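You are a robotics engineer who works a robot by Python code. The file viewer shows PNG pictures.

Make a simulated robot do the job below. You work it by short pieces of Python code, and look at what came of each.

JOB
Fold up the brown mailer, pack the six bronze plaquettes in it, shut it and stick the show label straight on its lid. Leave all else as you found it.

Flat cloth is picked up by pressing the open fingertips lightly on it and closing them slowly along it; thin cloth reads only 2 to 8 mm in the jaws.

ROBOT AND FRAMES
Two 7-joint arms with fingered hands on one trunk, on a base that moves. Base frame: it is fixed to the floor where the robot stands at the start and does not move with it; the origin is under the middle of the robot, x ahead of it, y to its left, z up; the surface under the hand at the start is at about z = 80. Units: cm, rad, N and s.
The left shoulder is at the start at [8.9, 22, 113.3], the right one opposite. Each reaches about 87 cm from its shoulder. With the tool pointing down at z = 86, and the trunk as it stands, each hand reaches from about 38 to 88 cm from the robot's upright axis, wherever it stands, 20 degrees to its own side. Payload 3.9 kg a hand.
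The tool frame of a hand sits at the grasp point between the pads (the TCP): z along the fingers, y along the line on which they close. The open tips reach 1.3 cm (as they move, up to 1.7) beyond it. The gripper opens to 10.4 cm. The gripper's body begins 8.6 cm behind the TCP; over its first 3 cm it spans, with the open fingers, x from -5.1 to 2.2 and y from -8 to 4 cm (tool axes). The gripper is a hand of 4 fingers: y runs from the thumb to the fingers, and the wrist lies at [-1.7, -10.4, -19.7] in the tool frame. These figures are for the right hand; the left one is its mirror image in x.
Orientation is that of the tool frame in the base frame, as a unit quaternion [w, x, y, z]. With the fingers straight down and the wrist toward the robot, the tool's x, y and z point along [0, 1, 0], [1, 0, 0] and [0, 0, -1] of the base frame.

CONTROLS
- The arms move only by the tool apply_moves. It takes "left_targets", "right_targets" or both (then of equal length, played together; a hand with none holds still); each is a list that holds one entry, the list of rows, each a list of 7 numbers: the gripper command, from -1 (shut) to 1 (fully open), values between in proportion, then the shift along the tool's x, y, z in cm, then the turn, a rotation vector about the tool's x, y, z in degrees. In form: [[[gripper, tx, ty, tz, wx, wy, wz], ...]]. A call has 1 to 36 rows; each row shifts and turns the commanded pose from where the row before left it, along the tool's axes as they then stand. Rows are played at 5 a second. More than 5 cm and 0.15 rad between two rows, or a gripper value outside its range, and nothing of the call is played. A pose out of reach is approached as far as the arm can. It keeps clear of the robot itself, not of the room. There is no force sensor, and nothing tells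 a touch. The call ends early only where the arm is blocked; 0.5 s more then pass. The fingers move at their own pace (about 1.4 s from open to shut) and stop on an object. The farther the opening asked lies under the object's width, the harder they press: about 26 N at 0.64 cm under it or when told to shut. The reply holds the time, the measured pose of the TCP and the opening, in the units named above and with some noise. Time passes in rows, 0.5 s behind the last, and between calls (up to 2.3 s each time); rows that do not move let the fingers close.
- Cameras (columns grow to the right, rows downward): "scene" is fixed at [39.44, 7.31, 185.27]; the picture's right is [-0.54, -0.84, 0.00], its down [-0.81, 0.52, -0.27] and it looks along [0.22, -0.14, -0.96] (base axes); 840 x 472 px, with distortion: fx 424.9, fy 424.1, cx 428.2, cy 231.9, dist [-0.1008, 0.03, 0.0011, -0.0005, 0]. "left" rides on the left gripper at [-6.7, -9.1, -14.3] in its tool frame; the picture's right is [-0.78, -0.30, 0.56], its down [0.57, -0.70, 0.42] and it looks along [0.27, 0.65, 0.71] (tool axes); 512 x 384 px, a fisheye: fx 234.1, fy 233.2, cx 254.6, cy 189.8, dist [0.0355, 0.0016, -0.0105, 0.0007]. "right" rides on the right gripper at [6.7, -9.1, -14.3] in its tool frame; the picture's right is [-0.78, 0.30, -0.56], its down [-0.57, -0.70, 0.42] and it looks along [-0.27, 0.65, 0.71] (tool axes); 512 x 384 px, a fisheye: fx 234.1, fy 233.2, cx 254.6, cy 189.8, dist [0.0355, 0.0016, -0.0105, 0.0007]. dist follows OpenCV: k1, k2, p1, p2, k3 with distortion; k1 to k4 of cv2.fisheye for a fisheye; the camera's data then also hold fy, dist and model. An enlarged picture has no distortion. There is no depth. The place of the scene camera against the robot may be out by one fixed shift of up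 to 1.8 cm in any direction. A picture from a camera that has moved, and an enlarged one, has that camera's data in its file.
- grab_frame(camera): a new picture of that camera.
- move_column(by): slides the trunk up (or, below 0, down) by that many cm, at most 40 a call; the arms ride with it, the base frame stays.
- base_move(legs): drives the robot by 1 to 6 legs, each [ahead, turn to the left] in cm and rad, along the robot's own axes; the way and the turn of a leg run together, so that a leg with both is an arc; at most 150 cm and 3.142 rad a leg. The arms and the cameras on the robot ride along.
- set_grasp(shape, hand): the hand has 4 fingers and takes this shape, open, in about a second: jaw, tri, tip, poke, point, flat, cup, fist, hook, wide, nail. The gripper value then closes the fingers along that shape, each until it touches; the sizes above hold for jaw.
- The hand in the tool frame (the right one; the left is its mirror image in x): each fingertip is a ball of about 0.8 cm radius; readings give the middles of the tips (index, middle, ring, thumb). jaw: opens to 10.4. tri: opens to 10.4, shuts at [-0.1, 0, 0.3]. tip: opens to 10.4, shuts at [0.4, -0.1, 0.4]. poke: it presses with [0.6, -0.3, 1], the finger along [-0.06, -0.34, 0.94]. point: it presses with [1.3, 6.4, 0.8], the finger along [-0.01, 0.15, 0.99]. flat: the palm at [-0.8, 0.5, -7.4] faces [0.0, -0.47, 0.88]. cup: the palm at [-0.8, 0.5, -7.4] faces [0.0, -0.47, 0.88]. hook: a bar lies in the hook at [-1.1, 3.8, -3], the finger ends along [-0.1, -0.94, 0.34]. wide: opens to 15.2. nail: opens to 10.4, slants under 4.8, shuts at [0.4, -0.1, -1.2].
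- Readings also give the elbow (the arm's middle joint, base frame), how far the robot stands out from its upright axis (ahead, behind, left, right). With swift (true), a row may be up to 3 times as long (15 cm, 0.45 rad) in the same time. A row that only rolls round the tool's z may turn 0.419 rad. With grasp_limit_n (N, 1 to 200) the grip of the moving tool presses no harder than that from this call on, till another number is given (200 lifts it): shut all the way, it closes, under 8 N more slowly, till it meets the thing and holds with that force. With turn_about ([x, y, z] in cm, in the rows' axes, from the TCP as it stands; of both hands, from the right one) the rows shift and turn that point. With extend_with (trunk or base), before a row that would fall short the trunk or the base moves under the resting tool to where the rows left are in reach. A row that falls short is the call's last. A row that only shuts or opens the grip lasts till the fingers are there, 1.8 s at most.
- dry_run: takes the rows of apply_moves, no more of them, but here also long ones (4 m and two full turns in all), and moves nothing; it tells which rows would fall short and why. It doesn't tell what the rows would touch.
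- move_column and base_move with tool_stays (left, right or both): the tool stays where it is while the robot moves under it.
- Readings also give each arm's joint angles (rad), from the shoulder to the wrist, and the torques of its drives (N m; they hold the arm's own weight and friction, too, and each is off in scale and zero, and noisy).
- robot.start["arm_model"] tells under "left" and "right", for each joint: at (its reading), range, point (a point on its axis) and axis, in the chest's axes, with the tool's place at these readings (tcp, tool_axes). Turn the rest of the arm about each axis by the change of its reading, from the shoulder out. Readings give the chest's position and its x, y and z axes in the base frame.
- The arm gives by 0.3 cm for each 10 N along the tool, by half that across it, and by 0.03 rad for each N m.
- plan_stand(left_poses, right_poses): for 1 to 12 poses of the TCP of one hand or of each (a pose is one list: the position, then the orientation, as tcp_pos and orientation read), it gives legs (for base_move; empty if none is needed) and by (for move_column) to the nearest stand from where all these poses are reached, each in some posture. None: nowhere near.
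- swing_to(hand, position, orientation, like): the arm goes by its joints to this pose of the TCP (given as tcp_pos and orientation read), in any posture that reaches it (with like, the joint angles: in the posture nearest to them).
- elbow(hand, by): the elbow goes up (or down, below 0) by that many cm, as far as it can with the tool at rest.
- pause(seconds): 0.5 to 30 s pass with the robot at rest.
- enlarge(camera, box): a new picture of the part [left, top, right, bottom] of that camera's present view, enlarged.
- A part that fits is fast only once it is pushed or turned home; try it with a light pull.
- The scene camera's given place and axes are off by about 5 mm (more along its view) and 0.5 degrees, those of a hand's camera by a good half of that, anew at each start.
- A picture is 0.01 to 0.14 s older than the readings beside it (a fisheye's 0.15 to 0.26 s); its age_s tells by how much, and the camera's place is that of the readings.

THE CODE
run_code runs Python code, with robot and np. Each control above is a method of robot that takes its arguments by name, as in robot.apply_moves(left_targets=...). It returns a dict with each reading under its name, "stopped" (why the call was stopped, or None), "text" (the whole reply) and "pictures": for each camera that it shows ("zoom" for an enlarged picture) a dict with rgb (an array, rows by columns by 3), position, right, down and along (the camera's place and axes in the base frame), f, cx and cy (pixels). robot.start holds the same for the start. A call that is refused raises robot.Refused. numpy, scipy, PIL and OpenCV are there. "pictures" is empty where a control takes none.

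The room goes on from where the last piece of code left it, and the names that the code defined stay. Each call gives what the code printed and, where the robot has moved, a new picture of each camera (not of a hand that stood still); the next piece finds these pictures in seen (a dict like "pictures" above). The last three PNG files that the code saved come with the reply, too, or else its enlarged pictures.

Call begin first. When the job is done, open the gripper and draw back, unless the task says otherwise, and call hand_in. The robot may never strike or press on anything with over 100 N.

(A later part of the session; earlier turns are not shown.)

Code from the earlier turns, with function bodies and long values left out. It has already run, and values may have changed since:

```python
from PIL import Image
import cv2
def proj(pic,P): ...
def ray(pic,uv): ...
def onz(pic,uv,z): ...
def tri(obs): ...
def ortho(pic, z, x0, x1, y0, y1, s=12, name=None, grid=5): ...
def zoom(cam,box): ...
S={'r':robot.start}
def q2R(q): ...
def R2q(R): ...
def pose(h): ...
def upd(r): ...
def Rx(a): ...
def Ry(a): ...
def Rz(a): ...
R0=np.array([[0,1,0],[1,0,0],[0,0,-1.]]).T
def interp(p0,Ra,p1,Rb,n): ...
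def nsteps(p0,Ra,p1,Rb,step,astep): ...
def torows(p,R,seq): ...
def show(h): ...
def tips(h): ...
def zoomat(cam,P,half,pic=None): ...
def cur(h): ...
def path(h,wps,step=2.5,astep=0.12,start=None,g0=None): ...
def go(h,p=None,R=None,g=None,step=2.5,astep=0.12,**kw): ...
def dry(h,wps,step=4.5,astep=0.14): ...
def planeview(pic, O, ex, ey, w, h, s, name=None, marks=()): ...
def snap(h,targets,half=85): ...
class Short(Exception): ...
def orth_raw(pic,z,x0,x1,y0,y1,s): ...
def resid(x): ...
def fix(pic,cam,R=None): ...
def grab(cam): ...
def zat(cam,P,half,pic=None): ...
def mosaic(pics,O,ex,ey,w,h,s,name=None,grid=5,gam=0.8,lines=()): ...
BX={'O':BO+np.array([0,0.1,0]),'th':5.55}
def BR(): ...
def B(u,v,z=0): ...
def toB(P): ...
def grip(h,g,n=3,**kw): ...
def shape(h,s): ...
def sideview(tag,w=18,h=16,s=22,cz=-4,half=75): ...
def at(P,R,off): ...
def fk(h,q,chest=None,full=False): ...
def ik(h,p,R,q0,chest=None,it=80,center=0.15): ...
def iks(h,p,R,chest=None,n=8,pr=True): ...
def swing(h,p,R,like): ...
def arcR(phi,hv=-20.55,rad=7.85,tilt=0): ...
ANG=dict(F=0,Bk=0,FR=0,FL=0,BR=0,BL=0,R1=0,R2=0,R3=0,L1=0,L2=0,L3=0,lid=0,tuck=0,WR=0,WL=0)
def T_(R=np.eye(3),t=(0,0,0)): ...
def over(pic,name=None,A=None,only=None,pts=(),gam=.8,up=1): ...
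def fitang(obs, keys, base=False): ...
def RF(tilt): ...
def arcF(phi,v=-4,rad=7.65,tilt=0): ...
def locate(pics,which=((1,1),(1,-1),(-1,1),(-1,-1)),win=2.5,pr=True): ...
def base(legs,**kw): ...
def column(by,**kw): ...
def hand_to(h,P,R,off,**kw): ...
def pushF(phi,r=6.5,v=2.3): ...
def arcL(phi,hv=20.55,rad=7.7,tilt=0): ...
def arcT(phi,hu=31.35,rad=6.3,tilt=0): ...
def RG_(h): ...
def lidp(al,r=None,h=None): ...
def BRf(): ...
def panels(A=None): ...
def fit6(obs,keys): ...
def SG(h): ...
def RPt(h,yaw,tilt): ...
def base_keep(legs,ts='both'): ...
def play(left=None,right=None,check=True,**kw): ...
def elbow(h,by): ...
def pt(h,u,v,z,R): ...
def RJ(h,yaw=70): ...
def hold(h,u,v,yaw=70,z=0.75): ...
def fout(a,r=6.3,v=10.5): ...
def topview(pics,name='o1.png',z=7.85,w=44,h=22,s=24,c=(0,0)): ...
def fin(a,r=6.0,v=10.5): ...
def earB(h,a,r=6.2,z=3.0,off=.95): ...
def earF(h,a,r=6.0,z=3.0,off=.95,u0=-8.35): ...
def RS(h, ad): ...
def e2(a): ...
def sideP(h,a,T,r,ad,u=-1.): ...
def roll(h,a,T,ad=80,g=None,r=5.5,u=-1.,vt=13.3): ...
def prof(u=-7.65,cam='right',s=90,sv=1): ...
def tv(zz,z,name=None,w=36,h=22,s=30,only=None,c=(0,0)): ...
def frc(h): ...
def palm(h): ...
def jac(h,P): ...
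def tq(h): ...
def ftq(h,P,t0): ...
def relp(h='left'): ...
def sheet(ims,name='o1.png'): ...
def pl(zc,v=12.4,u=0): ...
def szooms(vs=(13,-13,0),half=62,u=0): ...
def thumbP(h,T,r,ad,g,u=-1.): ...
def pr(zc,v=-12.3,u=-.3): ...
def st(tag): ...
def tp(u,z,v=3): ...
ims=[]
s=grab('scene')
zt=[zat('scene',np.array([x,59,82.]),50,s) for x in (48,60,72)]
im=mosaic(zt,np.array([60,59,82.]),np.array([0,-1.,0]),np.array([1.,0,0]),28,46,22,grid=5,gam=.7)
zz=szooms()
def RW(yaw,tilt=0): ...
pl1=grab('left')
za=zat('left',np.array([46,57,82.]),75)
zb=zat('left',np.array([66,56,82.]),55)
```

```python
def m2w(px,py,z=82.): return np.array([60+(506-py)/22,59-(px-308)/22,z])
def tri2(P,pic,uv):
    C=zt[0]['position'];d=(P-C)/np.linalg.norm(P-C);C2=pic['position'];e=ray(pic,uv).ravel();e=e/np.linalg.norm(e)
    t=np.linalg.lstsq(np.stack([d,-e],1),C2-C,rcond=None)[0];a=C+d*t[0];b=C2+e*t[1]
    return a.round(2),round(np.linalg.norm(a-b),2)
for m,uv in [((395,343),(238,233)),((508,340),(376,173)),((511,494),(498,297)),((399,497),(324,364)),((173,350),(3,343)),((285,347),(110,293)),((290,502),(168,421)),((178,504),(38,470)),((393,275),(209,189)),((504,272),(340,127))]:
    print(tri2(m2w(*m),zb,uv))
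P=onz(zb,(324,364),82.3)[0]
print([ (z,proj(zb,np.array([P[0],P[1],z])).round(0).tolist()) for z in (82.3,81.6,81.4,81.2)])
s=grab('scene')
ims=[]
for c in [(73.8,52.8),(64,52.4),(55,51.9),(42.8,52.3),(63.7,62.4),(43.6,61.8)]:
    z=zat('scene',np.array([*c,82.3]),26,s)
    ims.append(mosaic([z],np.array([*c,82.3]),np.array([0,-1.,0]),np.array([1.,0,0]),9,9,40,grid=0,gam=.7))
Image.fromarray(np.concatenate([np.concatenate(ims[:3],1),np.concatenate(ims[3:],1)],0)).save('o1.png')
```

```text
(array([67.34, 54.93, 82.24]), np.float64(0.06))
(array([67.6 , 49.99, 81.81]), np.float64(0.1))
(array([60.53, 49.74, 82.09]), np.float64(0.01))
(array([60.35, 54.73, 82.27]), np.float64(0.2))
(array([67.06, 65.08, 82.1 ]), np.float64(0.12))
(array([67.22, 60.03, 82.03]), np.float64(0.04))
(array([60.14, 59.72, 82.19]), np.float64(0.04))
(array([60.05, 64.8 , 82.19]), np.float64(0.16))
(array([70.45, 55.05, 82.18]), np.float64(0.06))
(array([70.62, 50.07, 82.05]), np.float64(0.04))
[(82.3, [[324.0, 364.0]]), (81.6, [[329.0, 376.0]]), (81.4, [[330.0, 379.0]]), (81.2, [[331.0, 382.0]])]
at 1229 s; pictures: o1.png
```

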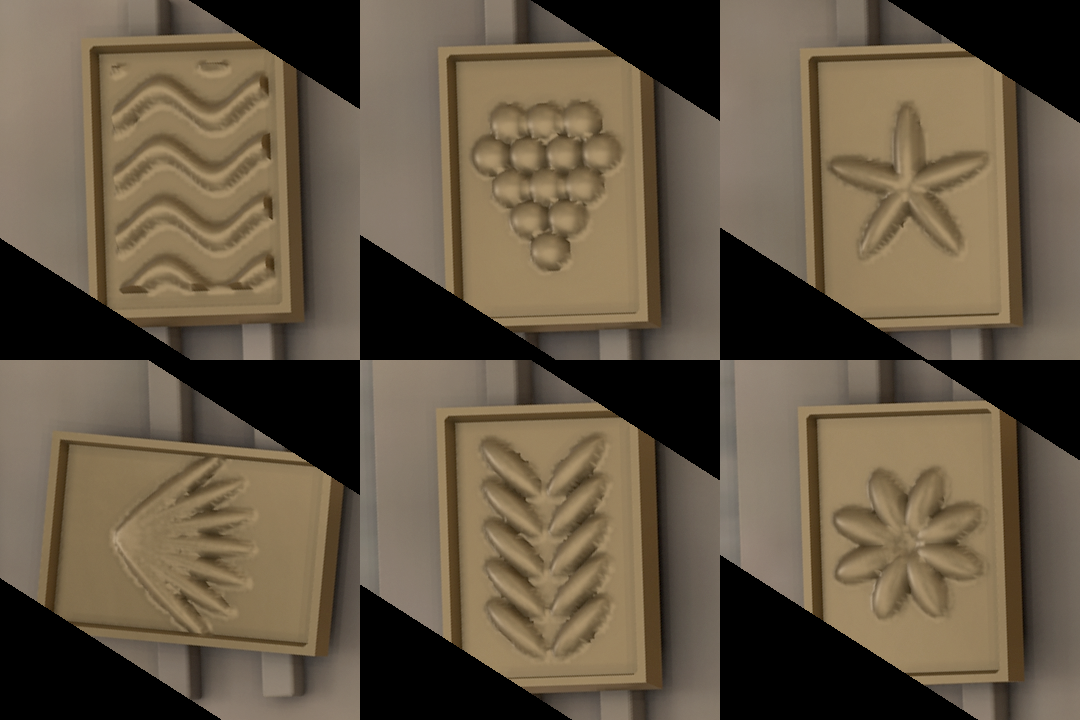

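```python
PQ={'waves':(73.91,52.71,1.6),'grapes':(63.89,52.4,1.6),'star':(54.86,51.85,1.6),'shell':(42.7,52.25,83),'wheat':(63.53,62.45,1.6),'flower':(43.5,61.8,1.6)}
jacP=jac
def ftq(h,P,t0): return np.linalg.lstsq(jacP(h,P),t0-tq(h),rcond=None)[0]
def jac(h,q,chest=None):
    p,R,pts,axs=fk(h,q,chest,True)
    return np.vstack([np.cross(axs,p-pts).T,axs.T])
def virt(p,R,st):
    b=S['r']['robot x, y, heading'];A=Rz(np.degrees(b[2])-st[2])
    return np.array([b[0],b[1],0])+A@(np.array(p,float)-[st[0],st[1],0]),A@R
def score(h,p,R,st,q0=(.5,.9,-.3,1.7,1.,-1.2,0)):
    p,R=virt(p,R,st);best=None
    for s in (q0,(.6,.8,-.6,1.5,-.5,-1.2,1.5),(.6,.8,-.6,1.5,1.5,-1.2,-1.)):
        q,e,m=ik(h,p,R,s,it=40)
        if e<.1 and (best is None or m>best[1]): best=(q,m)
    return best
for st in [(6,22,0),(8,30,0),(8,34,-10),(5,15,0)]:
    print('stand',st)
    for n,(x,y,a) in PQ.items():
        o=[]
        for yaw in ((a-90,a+90) if n!='shell' else (a-90,a-180)):
            b=score('left',[x,y,82.1],RW(yaw),st);o.append('--' if b is None else '%.2f e%.2f'%(b[1],b[0][3]))
        print(' ',n,o)
    for v in (4,-4):
        o=[]
        for yaw in (-90,-45,0):
            b=score('left',B(.5,v,2),RW(yaw),st);o.append('--' if b is None else '%.2f e%.2f'%(b[1],b[0][3]))
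        print('  box',v,o)
```

```text
stand (6, 22, 0)
  waves ['0.43 e0.57', '0.15 e0.92']
  grapes ['0.85 e1.15', '0.03 e1.44']
  star ['0.94 e1.57', '--']
  shell ['--', '0.34 e1.94']
  wheat ['0.63 e0.87', '0.11 e1.45']
  flower ['0.52 e2.00', '0.07 e2.19']
  box 4 ['0.65 e1.86', '0.56 e1.95', '0.19 e1.76']
  box -4 ['0.59 e1.60', '0.53 e1.69', '0.29 e1.49']
stand (8, 30, 0)
  waves ['0.73 e0.76', '0.04 e1.00']
  grapes ['0.74 e1.41', '--']
  star ['0.45 e2.07', '--']
  shell ['--', '0.28 e2.13']
  wheat ['0.84 e1.23', '0.04 e1.55']
  flower ['0.59 e1.92', '0.00 e2.25']
  box 4 ['0.60 e1.66', '0.52 e1.73', '0.27 e1.53']
  box -4 ['0.33 e1.31', '0.28 e1.40', '0.01 e1.11']
stand (8, 34, -10)
  waves ['0.81 e1.08', '0.02 e1.15']
  grapes ['0.65 e1.86', '--']
  star ['0.31 e2.21', '--']
  shell ['--', '0.33 e2.18']
  wheat ['0.93 e1.44', '0.04 e1.69']
  flower ['0.39 e2.04', '--']
  box 4 ['0.69 e1.69', '0.58 e1.73', '0.24 e1.49']
  box -4 ['0.43 e1.32', '0.35 e1.37', '0.07 e1.04']
stand (5, 15, 0)
  waves ['--', '0.25 e0.84']
  grapes ['0.68 e0.89', '0.09 e1.40']
  star ['0.80 e1.37', '0.06 e1.77']
  shell ['0.01 e2.51', '0.50 e2.02']
  wheat ['0.31 e0.74', '0.18 e1.35']
  flower ['0.52 e1.75', '0.11 e2.10']
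  box 4 ['0.50 e2.01', '0.40 e2.11', '0.18 e1.91']
  box -4 ['0.72 e1.80', '0.62 e1.89', '0.23 e1.72']
at 1229 s; pictures: none, as the robot has not moved
```

```python
shape('right','jaw')
go('right',[38,-34,102],RW(35,0),quiet=True);show('right')
x,y,a=PQ['shell'];R=RW(a-90)
go('left',[x,y,90],R,g=.35,quiet=True);show('left')
go('left',[x,y,84.5],R,step=1,quiet=True)
def rect(x,y,a,z=82.15):
    return np.array([[x,y,z]])+np.array([[3.5,2.5,0],[3.5,-2.5,0],[-3.5,-2.5,0],[-3.5,2.5,0]])@Rz(a).T
def chk(n,name='o1.png'):
    x,y,a=PQ[n];z=zat('left',np.array([x,y,82.5]),75)
    t=tips('left');t2=t.copy();t2[:,2]=81.9
    im=over(z,only=[],pts=list(t))
    cv2.polylines(im,[proj(z,rect(x,y,a)).astype(np.int32)],True,(0,255,255),1,cv2.LINE_AA)
    Image.fromarray(im).save(name);print(t.round(2).tolist())
chk('shell')
```

```text
right t 1232.5 pos [ 38.2  -33.91 101.9 ] x [-0.57  0.82  0.01] y [0.82 0.57 0.  ] z [-0.    0.01 -1.  ] w 9.53 q [-0.314, 1.239, 0.74, 2.396, 1.684, -1.431, -0.012] elb [1.01, -50.12, 104.76]
left t 1234.9 pos [42.61 52.12 90.07] x [0.12 0.99 0.  ] y [ 0.99 -0.12 -0.  ] z [-0.  0. -1.] w 6.96 q [-0.148, 0.827, 0.569, 2.011, 1.059, -1.497, -0.152] elb [3.01, 44.58, 93.61]
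[[46.75, 50.76, 83.98], [47.12, 52.91, 83.98], [47.26, 55.1, 84.47], [38.34, 52.86, 84.17]]
at 1237 s; pictures: scene, right, left, o1.png
```

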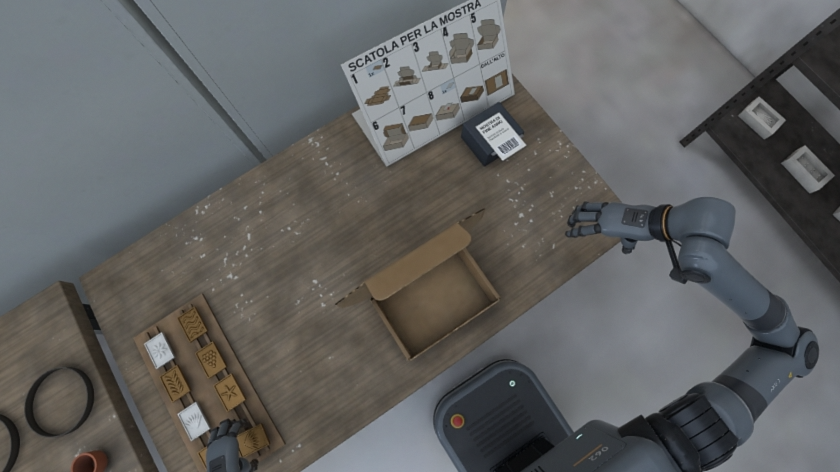

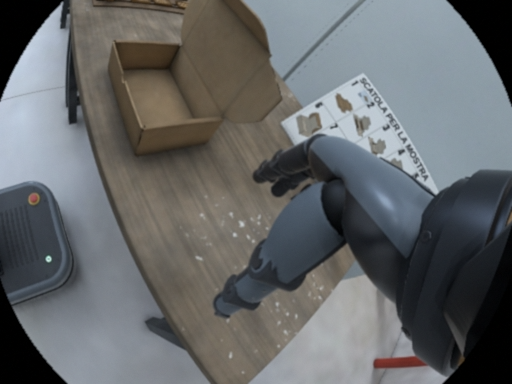

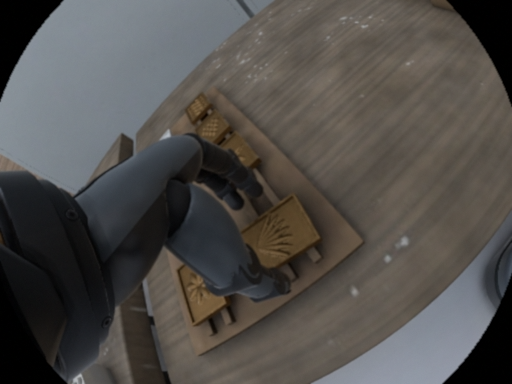

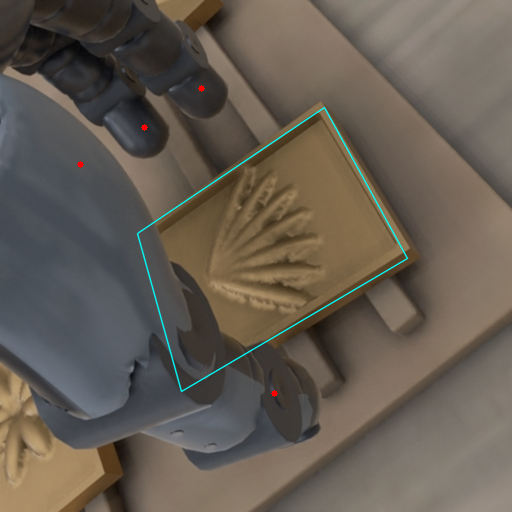

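```python
x,y,a=PQ['shell'];R=RW(a-90);P=np.array([x,y,0])+R[:,0]*.5
go('left',P+[0,0,83.2],R,g=.25,step=.5,quiet=True)
go('left',P+[0,0,82.3],R,step=.3,quiet=True)
grip('left',-1,4,grasp_limit_n=18);print(tips('left').round(2).tolist(),S['r']['left_width'])
go('left',P+[0,0,85],R,step=.5,quiet=True);print(tips('left').round(2).tolist(),S['r']['left_width'])
def held(name='o1.png'):
    p,R=pose('left');z=zat('left',p,70);Image.fromarray(over(z,only=[])).save(name);return z
z=held()
```

```text
[[45.37, 51.64, 82.33], [46.2, 53.6, 82.53], [45.67, 55.79, 82.79], [39.4, 53.29, 82.45]] 4.84
[[44.14, 51.83, 84.68], [45.07, 53.63, 84.76], [44.94, 55.69, 84.86], [41.22, 53.01, 84.75]] 2.14
at 1246 s; pictures: scene, left, o1.png
```

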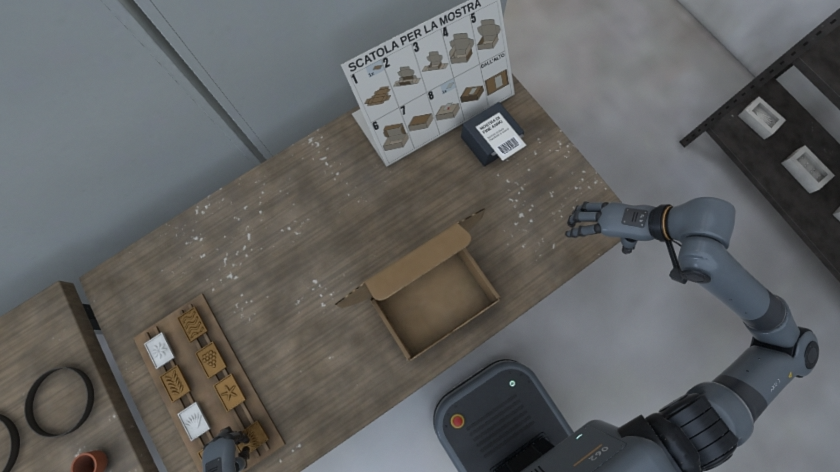

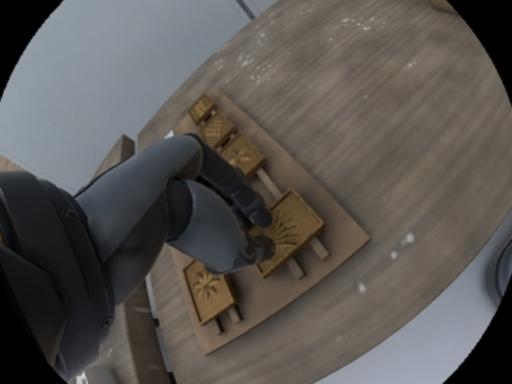

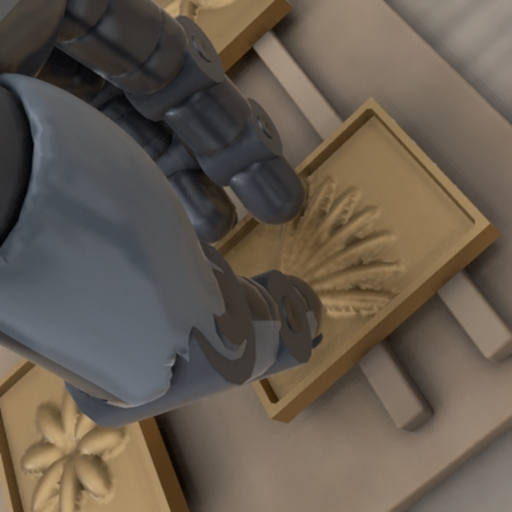

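```python
go('left',[42.7,52.5,98],g=.35,quiet=True)
for h,p,R in (('left',[30,48,104],RW(10,0)),('right',[12,-48,102],RW(-30,0))):
    o=iks(h,p,R,n=3)
    dry(h,[(p,R)])
```

```text
left [-0.6   0.97  1.16  2.47  1.39 -1.64  0.36] margin 0.05 elbow [ -7.79  46.75 101.23]
left every row is in reach
left fingertips at the last pose, as now bent (base frame): [[34.3, 47.7, 103.6], [34.0, 49.9, 103.6], [33.6, 52.1, 104.0], [25.6, 47.3, 103.7]]
right right hand would fall short: row 2, 3, 4, 5, 6, 7 (row 2: joint 4 at its end (1 is at the shoulder); short by 1.8 cm and 0.07 rad; another posture of the arm reaches the last pose; with extend_with the robot looks for a place from which the rows are in reach)
right fingertips at the last pose, as now bent (base frame): [[17.8, -49.8, 101.6], [16.7, -51.8, 101.5], [15.4, -53.9, 101.9], [6.9, -44.9, 101.8]]
at 1252 s; pictures: scene, left
```

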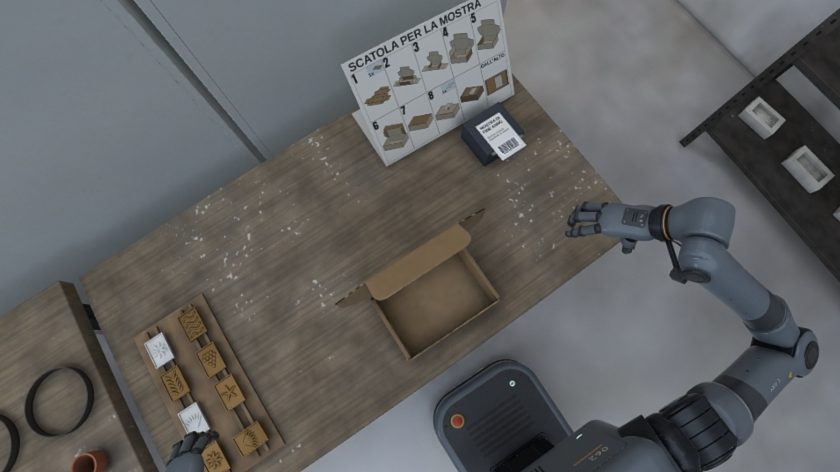

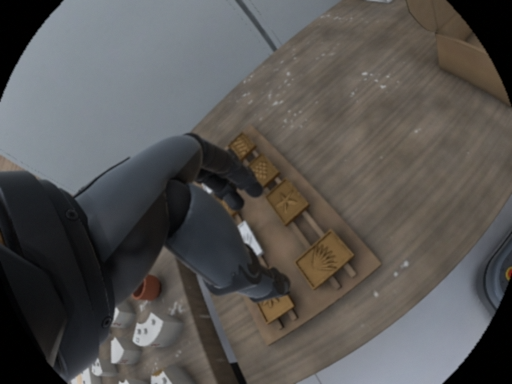

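```python
r=grab('right');s=grab('scene')
z=zoom('right',[0,0,160,160]);z=fix(z,'right');Image.fromarray(over(z,only=[],gam=.6)).save('o1.png')
print('right foot',onz(r,(147,322),0),'left',onz(r,(70,122),0),onz(r,(78,122),0))
for zz_ in (15,25,35): print(zz_,onz(s,(434,415),zz_),onz(s,(470,372),zz_),onz(s,(525,362),zz_),onz(r,(70,215),zz_),onz(r,(70,275),zz_))
```

```text
right foot [[ 38.95 -49.27   0.  ]] left [[35.17 65.94 -0.  ]] [[40.   64.91  0.  ]]
15 [[16.41 18.49 15.  ]] [[22.19 -1.62 15.  ]] [[ 13.65 -21.58  15.  ]] [[24.84  4.73 15.  ]] [[ 16.87 -18.48  15.  ]]
25 [[17.77 17.8  25.  ]] [[23.22 -1.14 25.  ]] [[ 15.18 -19.92  25.  ]] [[25.01  0.92 25.  ]] [[ 17.82 -20.    25.  ]]
35 [[19.14 17.1  35.  ]] [[24.24 -0.65 35.  ]] [[ 16.7  -18.25  35.  ]] [[25.18 -2.9  35.  ]] [[ 18.78 -21.53  35.  ]]
at 1254 s; pictures: o1.png
```

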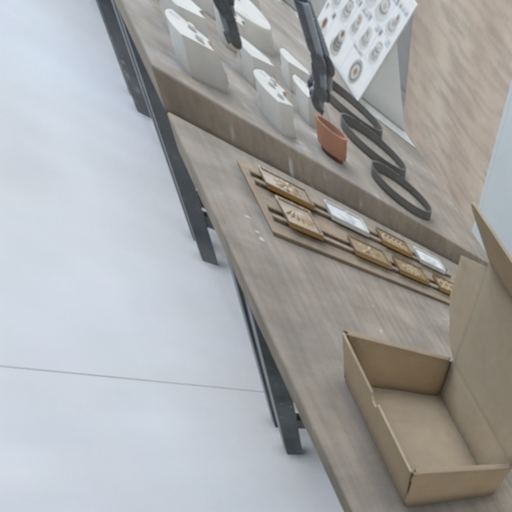

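```python
play(right=path('right',[([33,-55,101],RW(0,0))]),left=path('left',[([44,40,100],RW(-30,0))]),quiet=True)
column(18)
base([[-32,0],[0,.52],[47.5,0],[0,-.52]])
show('left');show('right');print(S['r']['chest position'])
```

```text
column [-2.74, -0.05, 129.92] None
base [5.64, 23.5, 0.003] None []
left t 1269.3 pos [ 52.29  63.52 118.13] x [0.5  0.87 0.  ] y [ 0.87 -0.5  -0.  ] z [-0.  0. -1.] w 7.06 q [0.079, 0.969, 0.508, 2.155, 1.374, -1.71, -0.127] elb [17.17, 70.35, 115.0]
right t 1269.3 pos [ 41.81 -31.28 118.85] x [-0.  1. -0.] y [ 1. -0. -0.] z [-0. -0. -1.] w 9.53 q [-0.524, 1.025, 1.028, 2.166, 1.412, -1.545, 0.012] elb [2.96, -24.35, 119.37]
[5.76, 23.25, 129.81]
at 1269 s; pictures: scene, right, left
```

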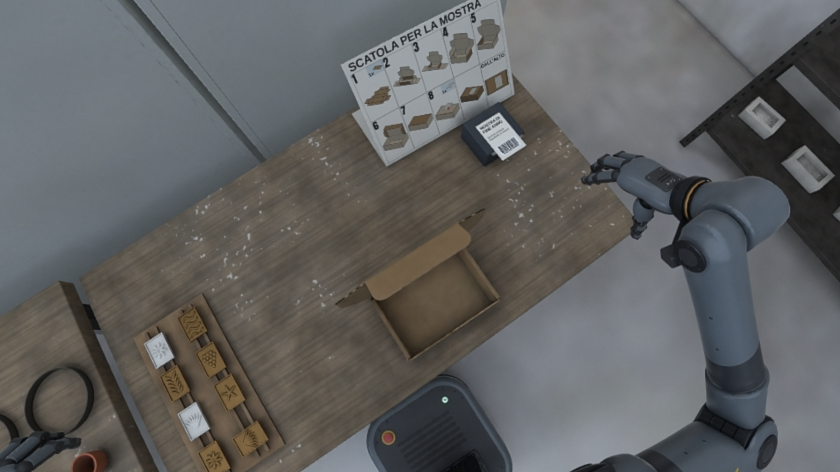

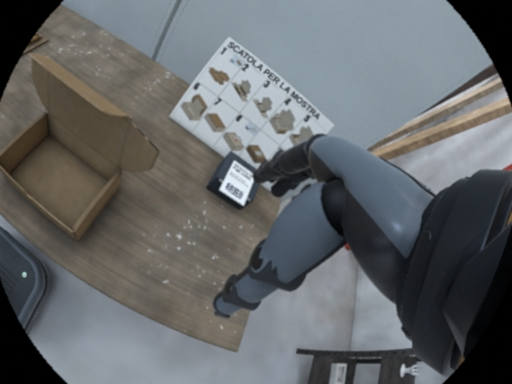

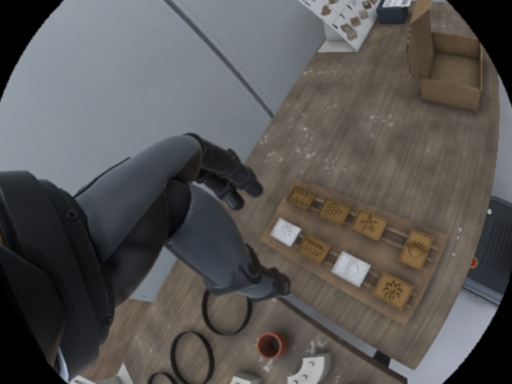

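```python
column(-18)
def hover(n,g=.3,yaw=None,z=84.3):
    x,y,a=PQ[n];R=RW(a-90 if yaw is None else yaw)
    play(left=path('left',[([x,y,92],R,g),([x,y,86],R,g)],2.5),quiet=True)
    go('left',[x,y,z],R,step=.8,quiet=True);chk(n);show('left')
hover('star')
```

```text
column [5.73, 23.39, 111.86] None
[[53.75, 47.76, 83.73], [56.03, 47.58, 83.76], [58.12, 47.7, 84.06], [54.64, 56.04, 83.8]]
left t 1278.5 pos [54.79 51.81 84.12] x [ 1.    0.03 -0.  ] y [ 0.03 -1.   -0.  ] z [-0.  0. -1.] w 6.94 q [0.269, 0.934, -0.077, 1.888, 1.611, -1.628, -1.016] elb [22.02, 68.11, 96.1]
at 1279 s; pictures: scene, right, left, o1.png
```

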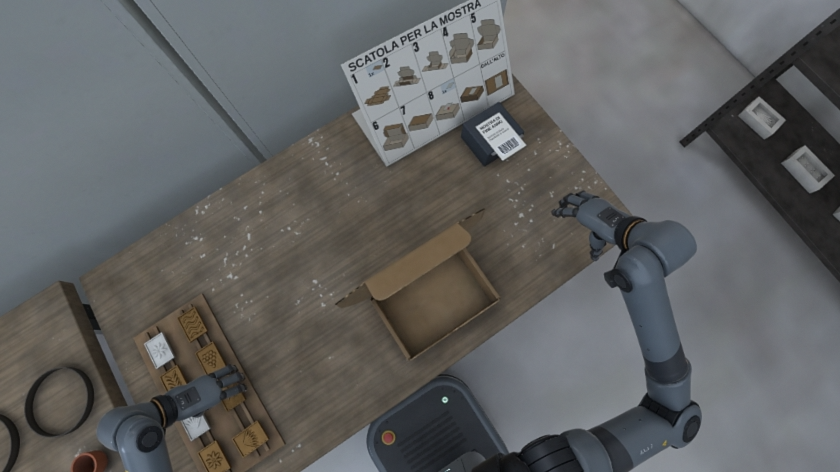

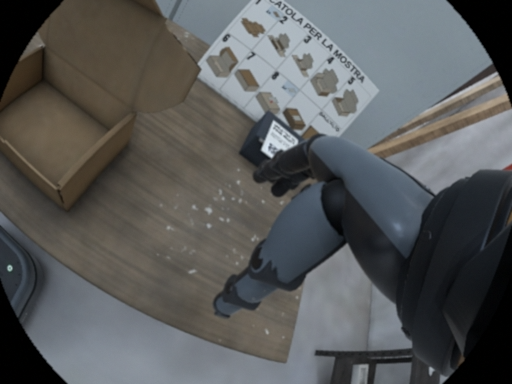

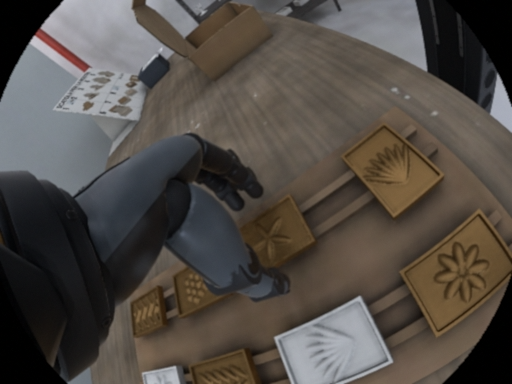

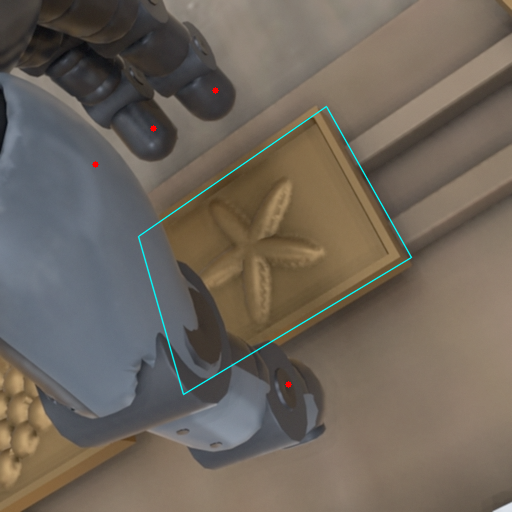

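```python
def take(n,z=82.1,F=18,dx=0):
    p,R=cur('left');P=np.array([p[0]+dx,p[1],0])
    go('left',P+[0,0,z],R,step=.45,quiet=True);print('down',tips('left').round(2).tolist())
    grip('left',-1,4,grasp_limit_n=F);print('shut',tips('left').round(2).tolist(),S['r']['left_width'])
    go('left',P+[0,0,z+2.5],R,step=.5,quiet=True);print('up',np.array(S['r']['left_fingertips']).tolist(),S['r']['left_width'])
    return held()
z=take('star',dx=.2)
```

```text
down [[53.97, 47.72, 81.74], [56.25, 47.54, 81.77], [58.34, 47.66, 82.07], [54.86, 56.0, 81.79]]
shut [[54.17, 48.73, 81.74], [56.22, 48.81, 81.74], [58.3, 48.78, 82.15], [54.91, 54.9, 81.8]] 4.35
up [[-0.92, 3.05, 0.37], [1.13, 3.02, 0.36], [3.12, 3.03, 0.15], [-0.02, -3.1, 0.32]] 4.32
at 1287 s; pictures: scene, left, o1.png
```

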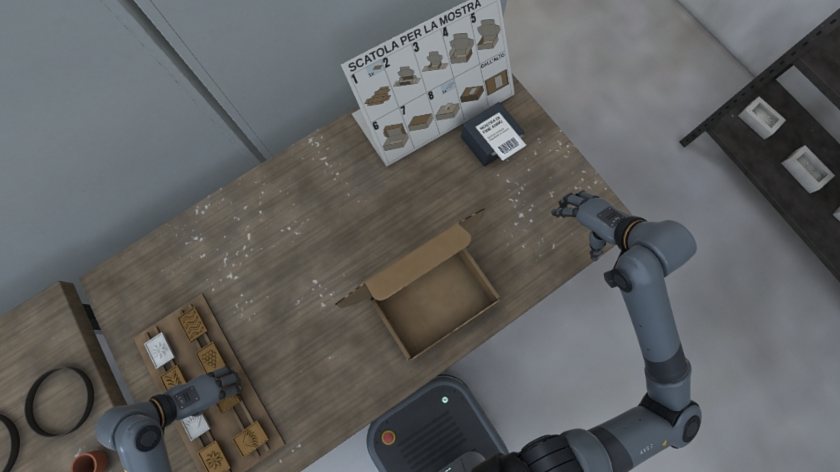

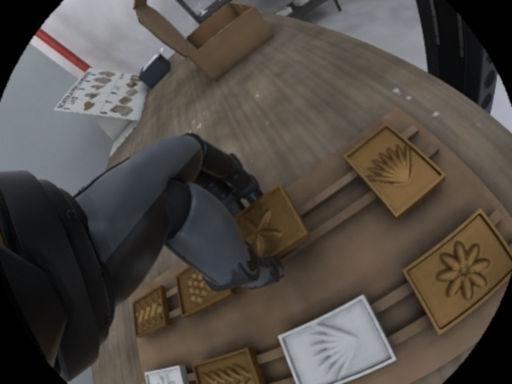

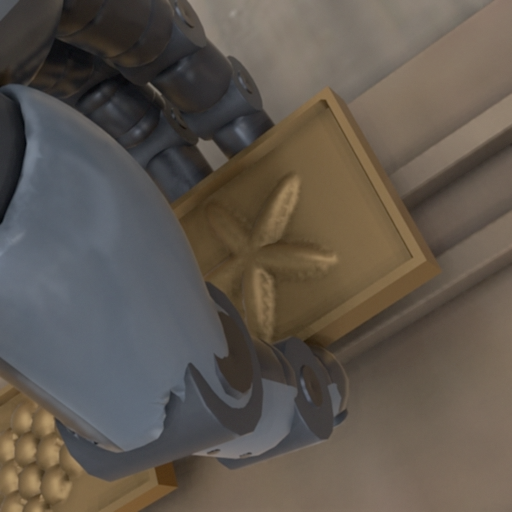

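```python
def carry(v,u=.3,yaw=0,z=3.5):
    p,R=cur('left');Rb=BR()@RW(yaw)
    W=[([p[0],p[1],90],R),([50,36,92.5],RW(-50 if yaw==0 else yaw)),(B(-1.5,16,11.8),BR()@RW(-20 if yaw==0 else yaw)),(B(-1.5,v,11.3),Rb),(B(-1.2,v,9),Rb),(B(u,v,z),Rb)]
    play(left=path('left',W,1.8,.08),quiet=True);show('left');print(S['r']['left_fingertips'])
carry(-4.1)
z=zat('right',B(0,-2,4),75);Image.fromarray(over(z,only=[])).save('o2.png');held()
t0=tq('left')
```

```text
left t 1299.0 pos [47.37 -4.46 83.36] x [-0.01  1.    0.01] y [ 1.    0.01 -0.01] z [-0.01  0.01 -1.  ] w 4.27 q [1.702, -0.103, -1.648, 1.485, 1.002, -1.443, 2.07] elb [39.94, 30.65, 113.12]
[[-0.92, 3.05, 0.37], [1.13, 3.02, 0.36], [3.19, 2.98, -0.07], [-0.02, -3.1, 0.32]]
at 1300 s; pictures: scene, left, o2.png, o1.png
```

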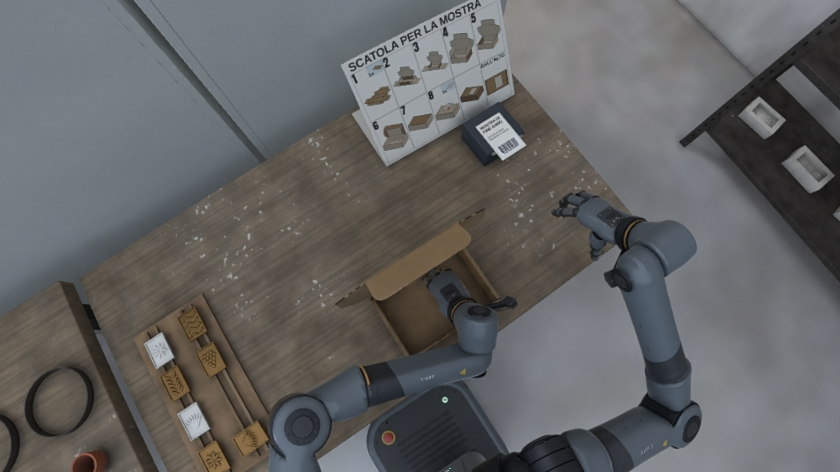

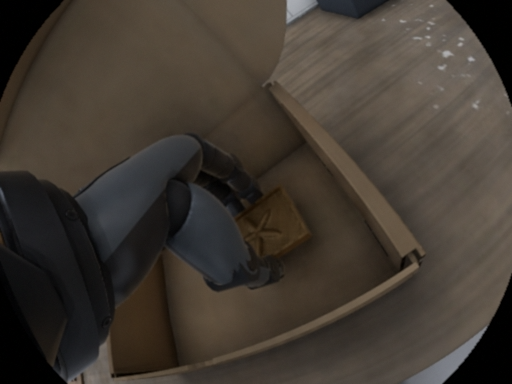

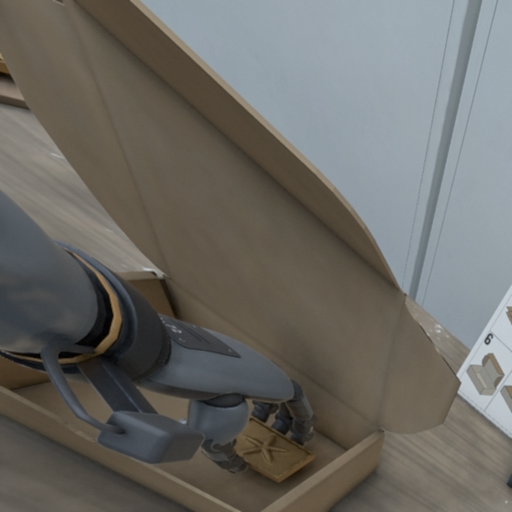

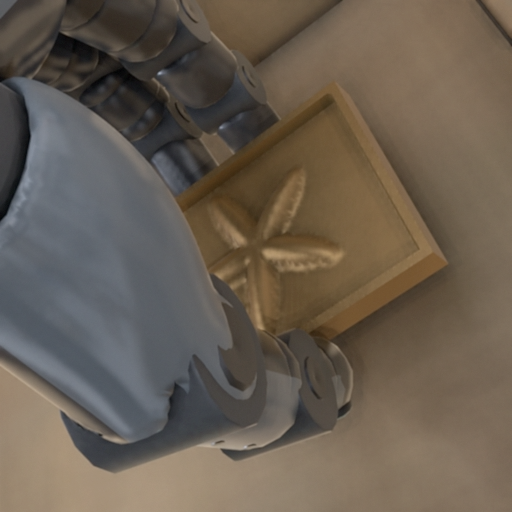

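```python
def put(z,u=.3,v=-4.1,g=.12):
    t0=tq('left')
    go('left',B(u,v,z+.6),step=.4,quiet=True)
    go('left',B(u,v,z),step=.15,quiet=True);print('low',toB(pose('left')[0]),ftq('left',pose('left')[0],t0).round(1))
    for F in (6,3,1): grip('left',-1,2,grasp_limit_n=F)
    play(left=path('left',[(None,None,-.15,1),(None,None,g,5)]),quiet=True,grasp_limit_n=18)
    p,R=cur('left')
    go('left',p+[0,0,2],step=.6,quiet=True)
    play(left=path('left',[(B(-1.5,v,9),),(B(-2,v,11.5),)],1.8),quiet=True)
put(1.3)
z=zat('left',B(0,-4,.5),70);Image.fromarray(over(z,only=[])).save('o1.png')
```

```text
low [ 0.16 -4.14  1.59] [-0.3  2.6 10.9]
at 1316 s; pictures: scene, left, o1.png
```

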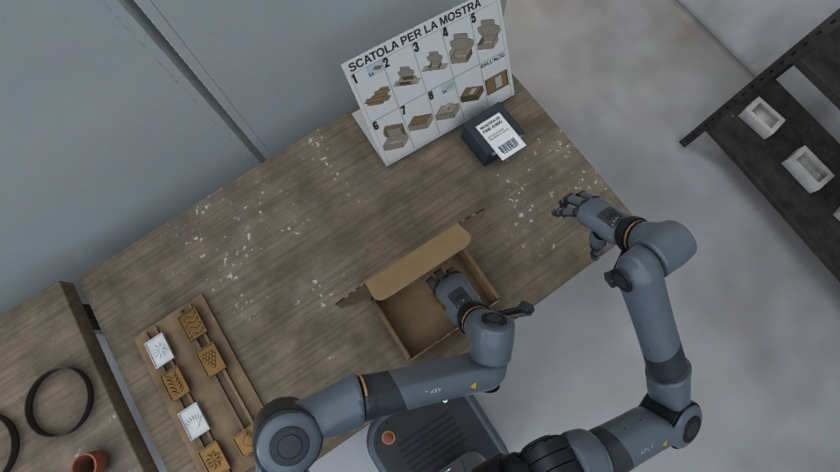

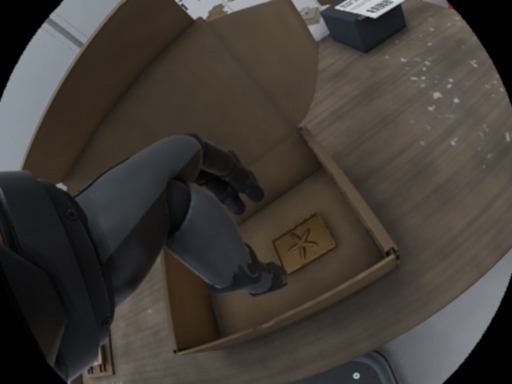

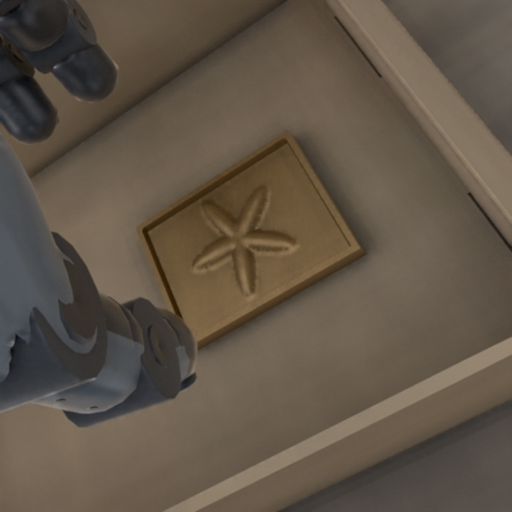

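```python
def back():
    play(left=path('left',[(B(-2,16,12),BR()@RW(-20),.3),([50,36,93],RW(-55),.3)],2.5,.1),quiet=True)
back()
zz=szooms();tv(zz,1.1,'o2.png',only=['L2','R2','F'],w=32,h=22,s=30);
hover('grapes')
```

```text
[[62.93, 48.23, 83.92], [65.06, 48.25, 83.9], [67.32, 48.4, 84.25], [63.72, 56.56, 83.98]]
left t 1329.9 pos [63.81 52.37 84.28] x [ 1.    0.03 -0.  ] y [ 0.03 -1.    0.  ] z [-0. -0. -1.] w 6.71 q [0.595, 0.815, -0.206, 1.471, 1.532, -1.681, -1.14] elb [30.49, 64.72, 97.48]
at 1330 s; pictures: scene, left, o2.png, o1.png
```

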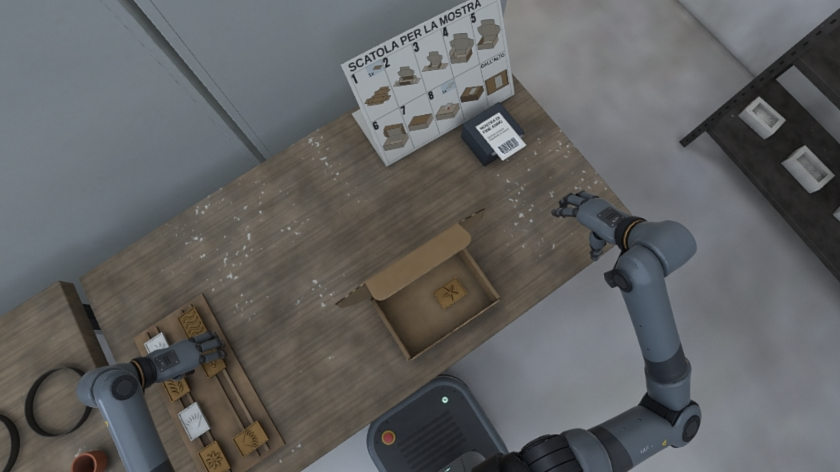

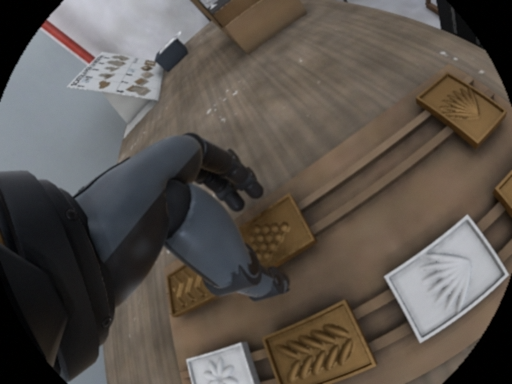

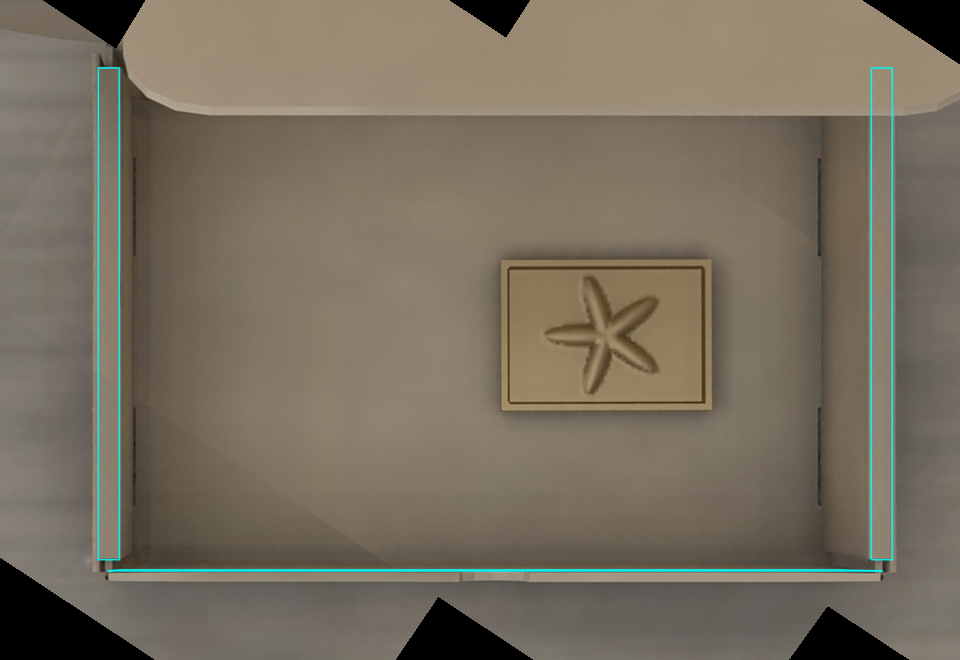

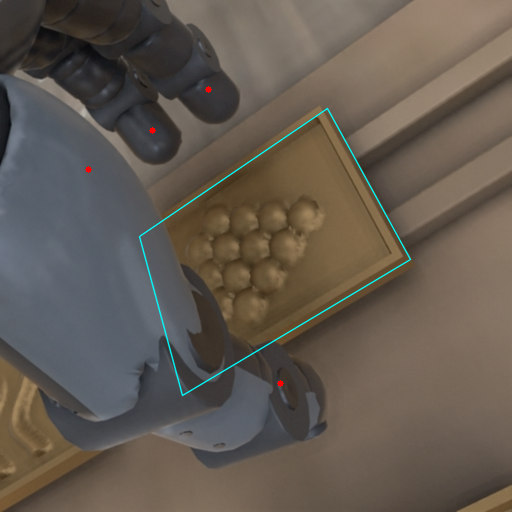

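```python
z=take('grapes',dx=.1)
w=S['r']['left_width']
assert 3.9<w<5.2
carry(4.2,u=.5)
assert 3.9<S['r']['left_width']<5.2
put(1.45,u=.5,v=4.2)
back()
zz=szooms();tv(zz,1.1,'o2.png',only=['L2','R2','F'],w=32,h=22,s=30);
hover('waves')
```

```text
down [[63.02, 48.28, 81.76], [65.15, 48.3, 81.74], [67.41, 48.45, 82.1], [63.81, 56.61, 81.82]]
shut [[63.05, 49.7, 81.77], [65.14, 49.78, 81.74], [67.21, 49.84, 82.12], [63.75, 55.77, 81.82]] 4.31
up [[-0.91, 2.74, 0.36], [1.18, 2.73, 0.39], [3.25, 2.74, 0.0], [-0.01, -3.3, 0.31]] 4.19
left t 1348.1 pos [47.43  3.79 83.45] x [-0.02  1.   -0.  ] y [ 1.    0.02 -0.01] z [-0.01 -0.   -1.  ] w 4.05 q [1.276, 0.133, -1.478, 1.803, 0.614, -1.721, 1.92] elb [41.73, 40.05, 103.47]
[[-0.92, 2.83, 0.48], [1.18, 2.73, 0.39], [3.19, 2.69, 0.1], [0.03, -3.28, 0.35]]
low [0.36 4.16 1.63] [1.9 0.8 6. ]
[[72.85, 48.62, 83.72], [75.01, 48.7, 83.69], [77.21, 48.69, 84.21], [73.74, 57.02, 83.96]]
left t 1370.7 pos [73.81 52.75 84.19] x [ 1.    0.03 -0.  ] y [ 0.03 -1.   -0.  ] z [-0.  0. -1.] w 6.88 q [1.105, 0.576, -0.288, 0.602, 1.332, -1.676, -1.499] elb [41.01, 54.87, 105.6]
at 1371 s; pictures: scene, left, o2.png, o1.png
```

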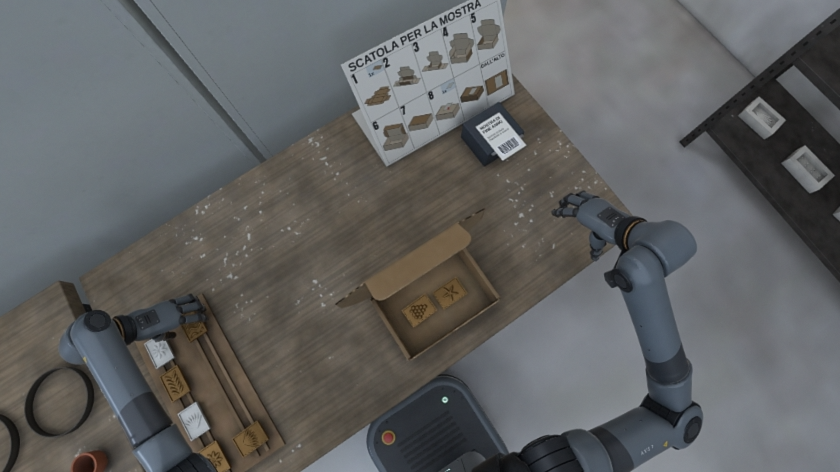

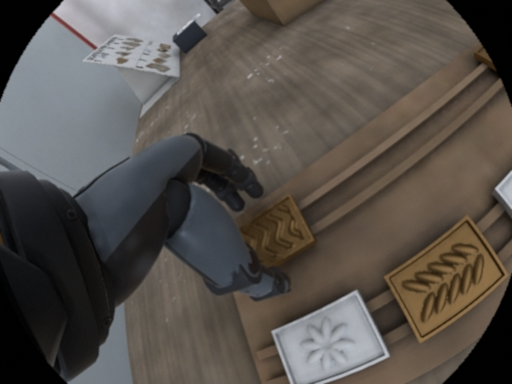

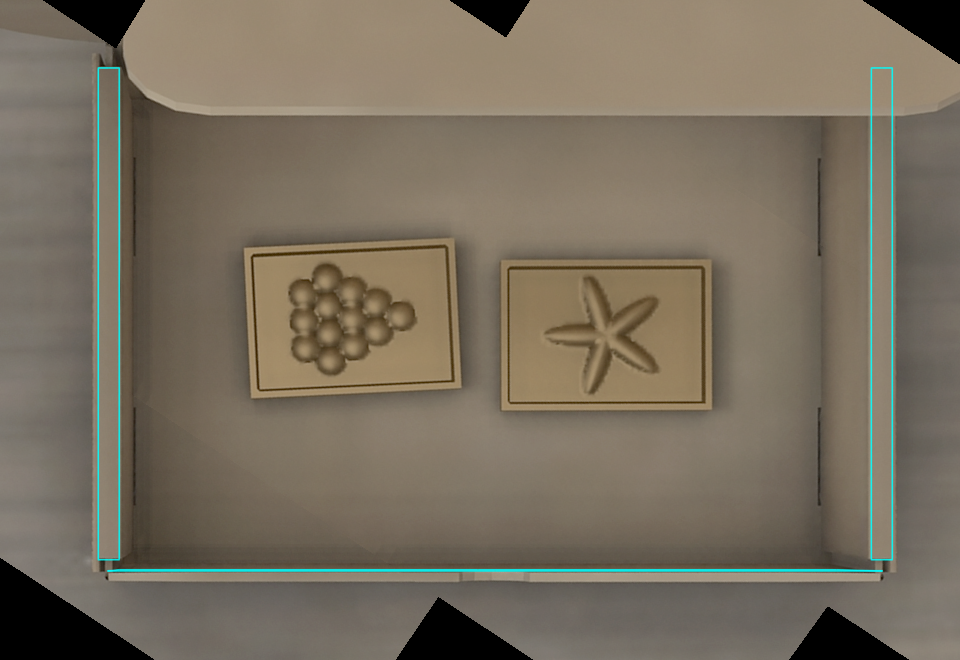

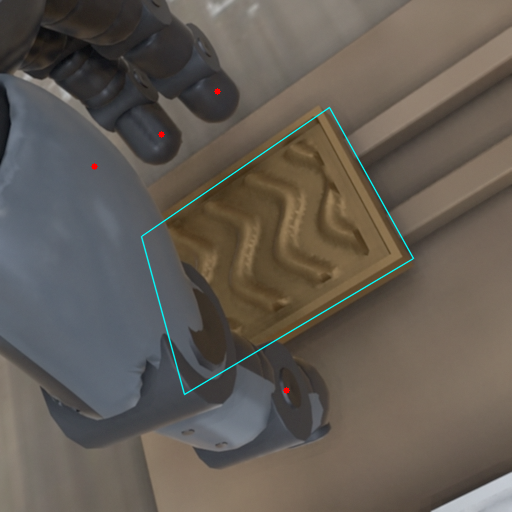

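```python
z=take('waves',dx=.2)
assert 3.9<S['r']['left_width']<5.2
def cy(): 
    t=np.array(S['r']['left_fingertips']);return (t[:2,1].mean()+t[3,1])/2
u=-.17-cy()+.1
carry(-4.15,u=u,z=4)
assert 3.9<S['r']['left_width']<5.2
held('o3.png')
put(1.8,u=u,v=-4.15)
back()
zz=szooms();tv(zz,1.9,'o2.png',only=['L2','R2','F'],w=32,h=22,s=30);
hover('wheat')
```

```text
down [[73.02, 48.64, 81.56], [75.18, 48.72, 81.53], [77.38, 48.71, 82.05], [73.91, 57.04, 81.8]]
shut [[73.08, 49.85, 81.68], [75.14, 49.9, 81.56], [77.17, 49.94, 81.95], [73.89, 55.97, 81.68]] 4.3
up [[-0.94, 2.9, 0.35], [1.12, 2.92, 0.46], [3.15, 2.94, 0.07], [0.06, -3.19, 0.36]] 4.26
left t 1391.1 pos [47.36 -4.42 84.02] x [-0.02  1.    0.  ] y [ 1.    0.02 -0.  ] z [-0.  0. -1.] w 4.2 q [1.669, -0.098, -1.616, 1.496, 0.969, -1.484, 2.061] elb [40.22, 31.05, 112.35]
[[-0.94, 2.9, 0.35], [1.12, 2.92, 0.46], [3.15, 2.94, 0.07], [0.02, -3.15, 0.25]]
low [ 0.07 -4.21  1.73] [ 1.6 -1.6 -3. ]
[[62.52, 58.46, 83.76], [64.7, 58.38, 83.79], [66.87, 58.52, 84.07], [63.29, 66.74, 83.83]]
left t 1416.1 pos [63.45 62.57 84.2 ] x [ 1.    0.03 -0.  ] y [ 0.03 -1.   -0.  ] z [-0.  0. -1.] w 7.13 q [0.639, 0.955, -0.223, 1.232, 1.639, -1.723, -1.37] elb [29.97, 66.95, 101.36]
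at 1417 s; pictures: scene, left, o3.png, o2.png, o1.png
```

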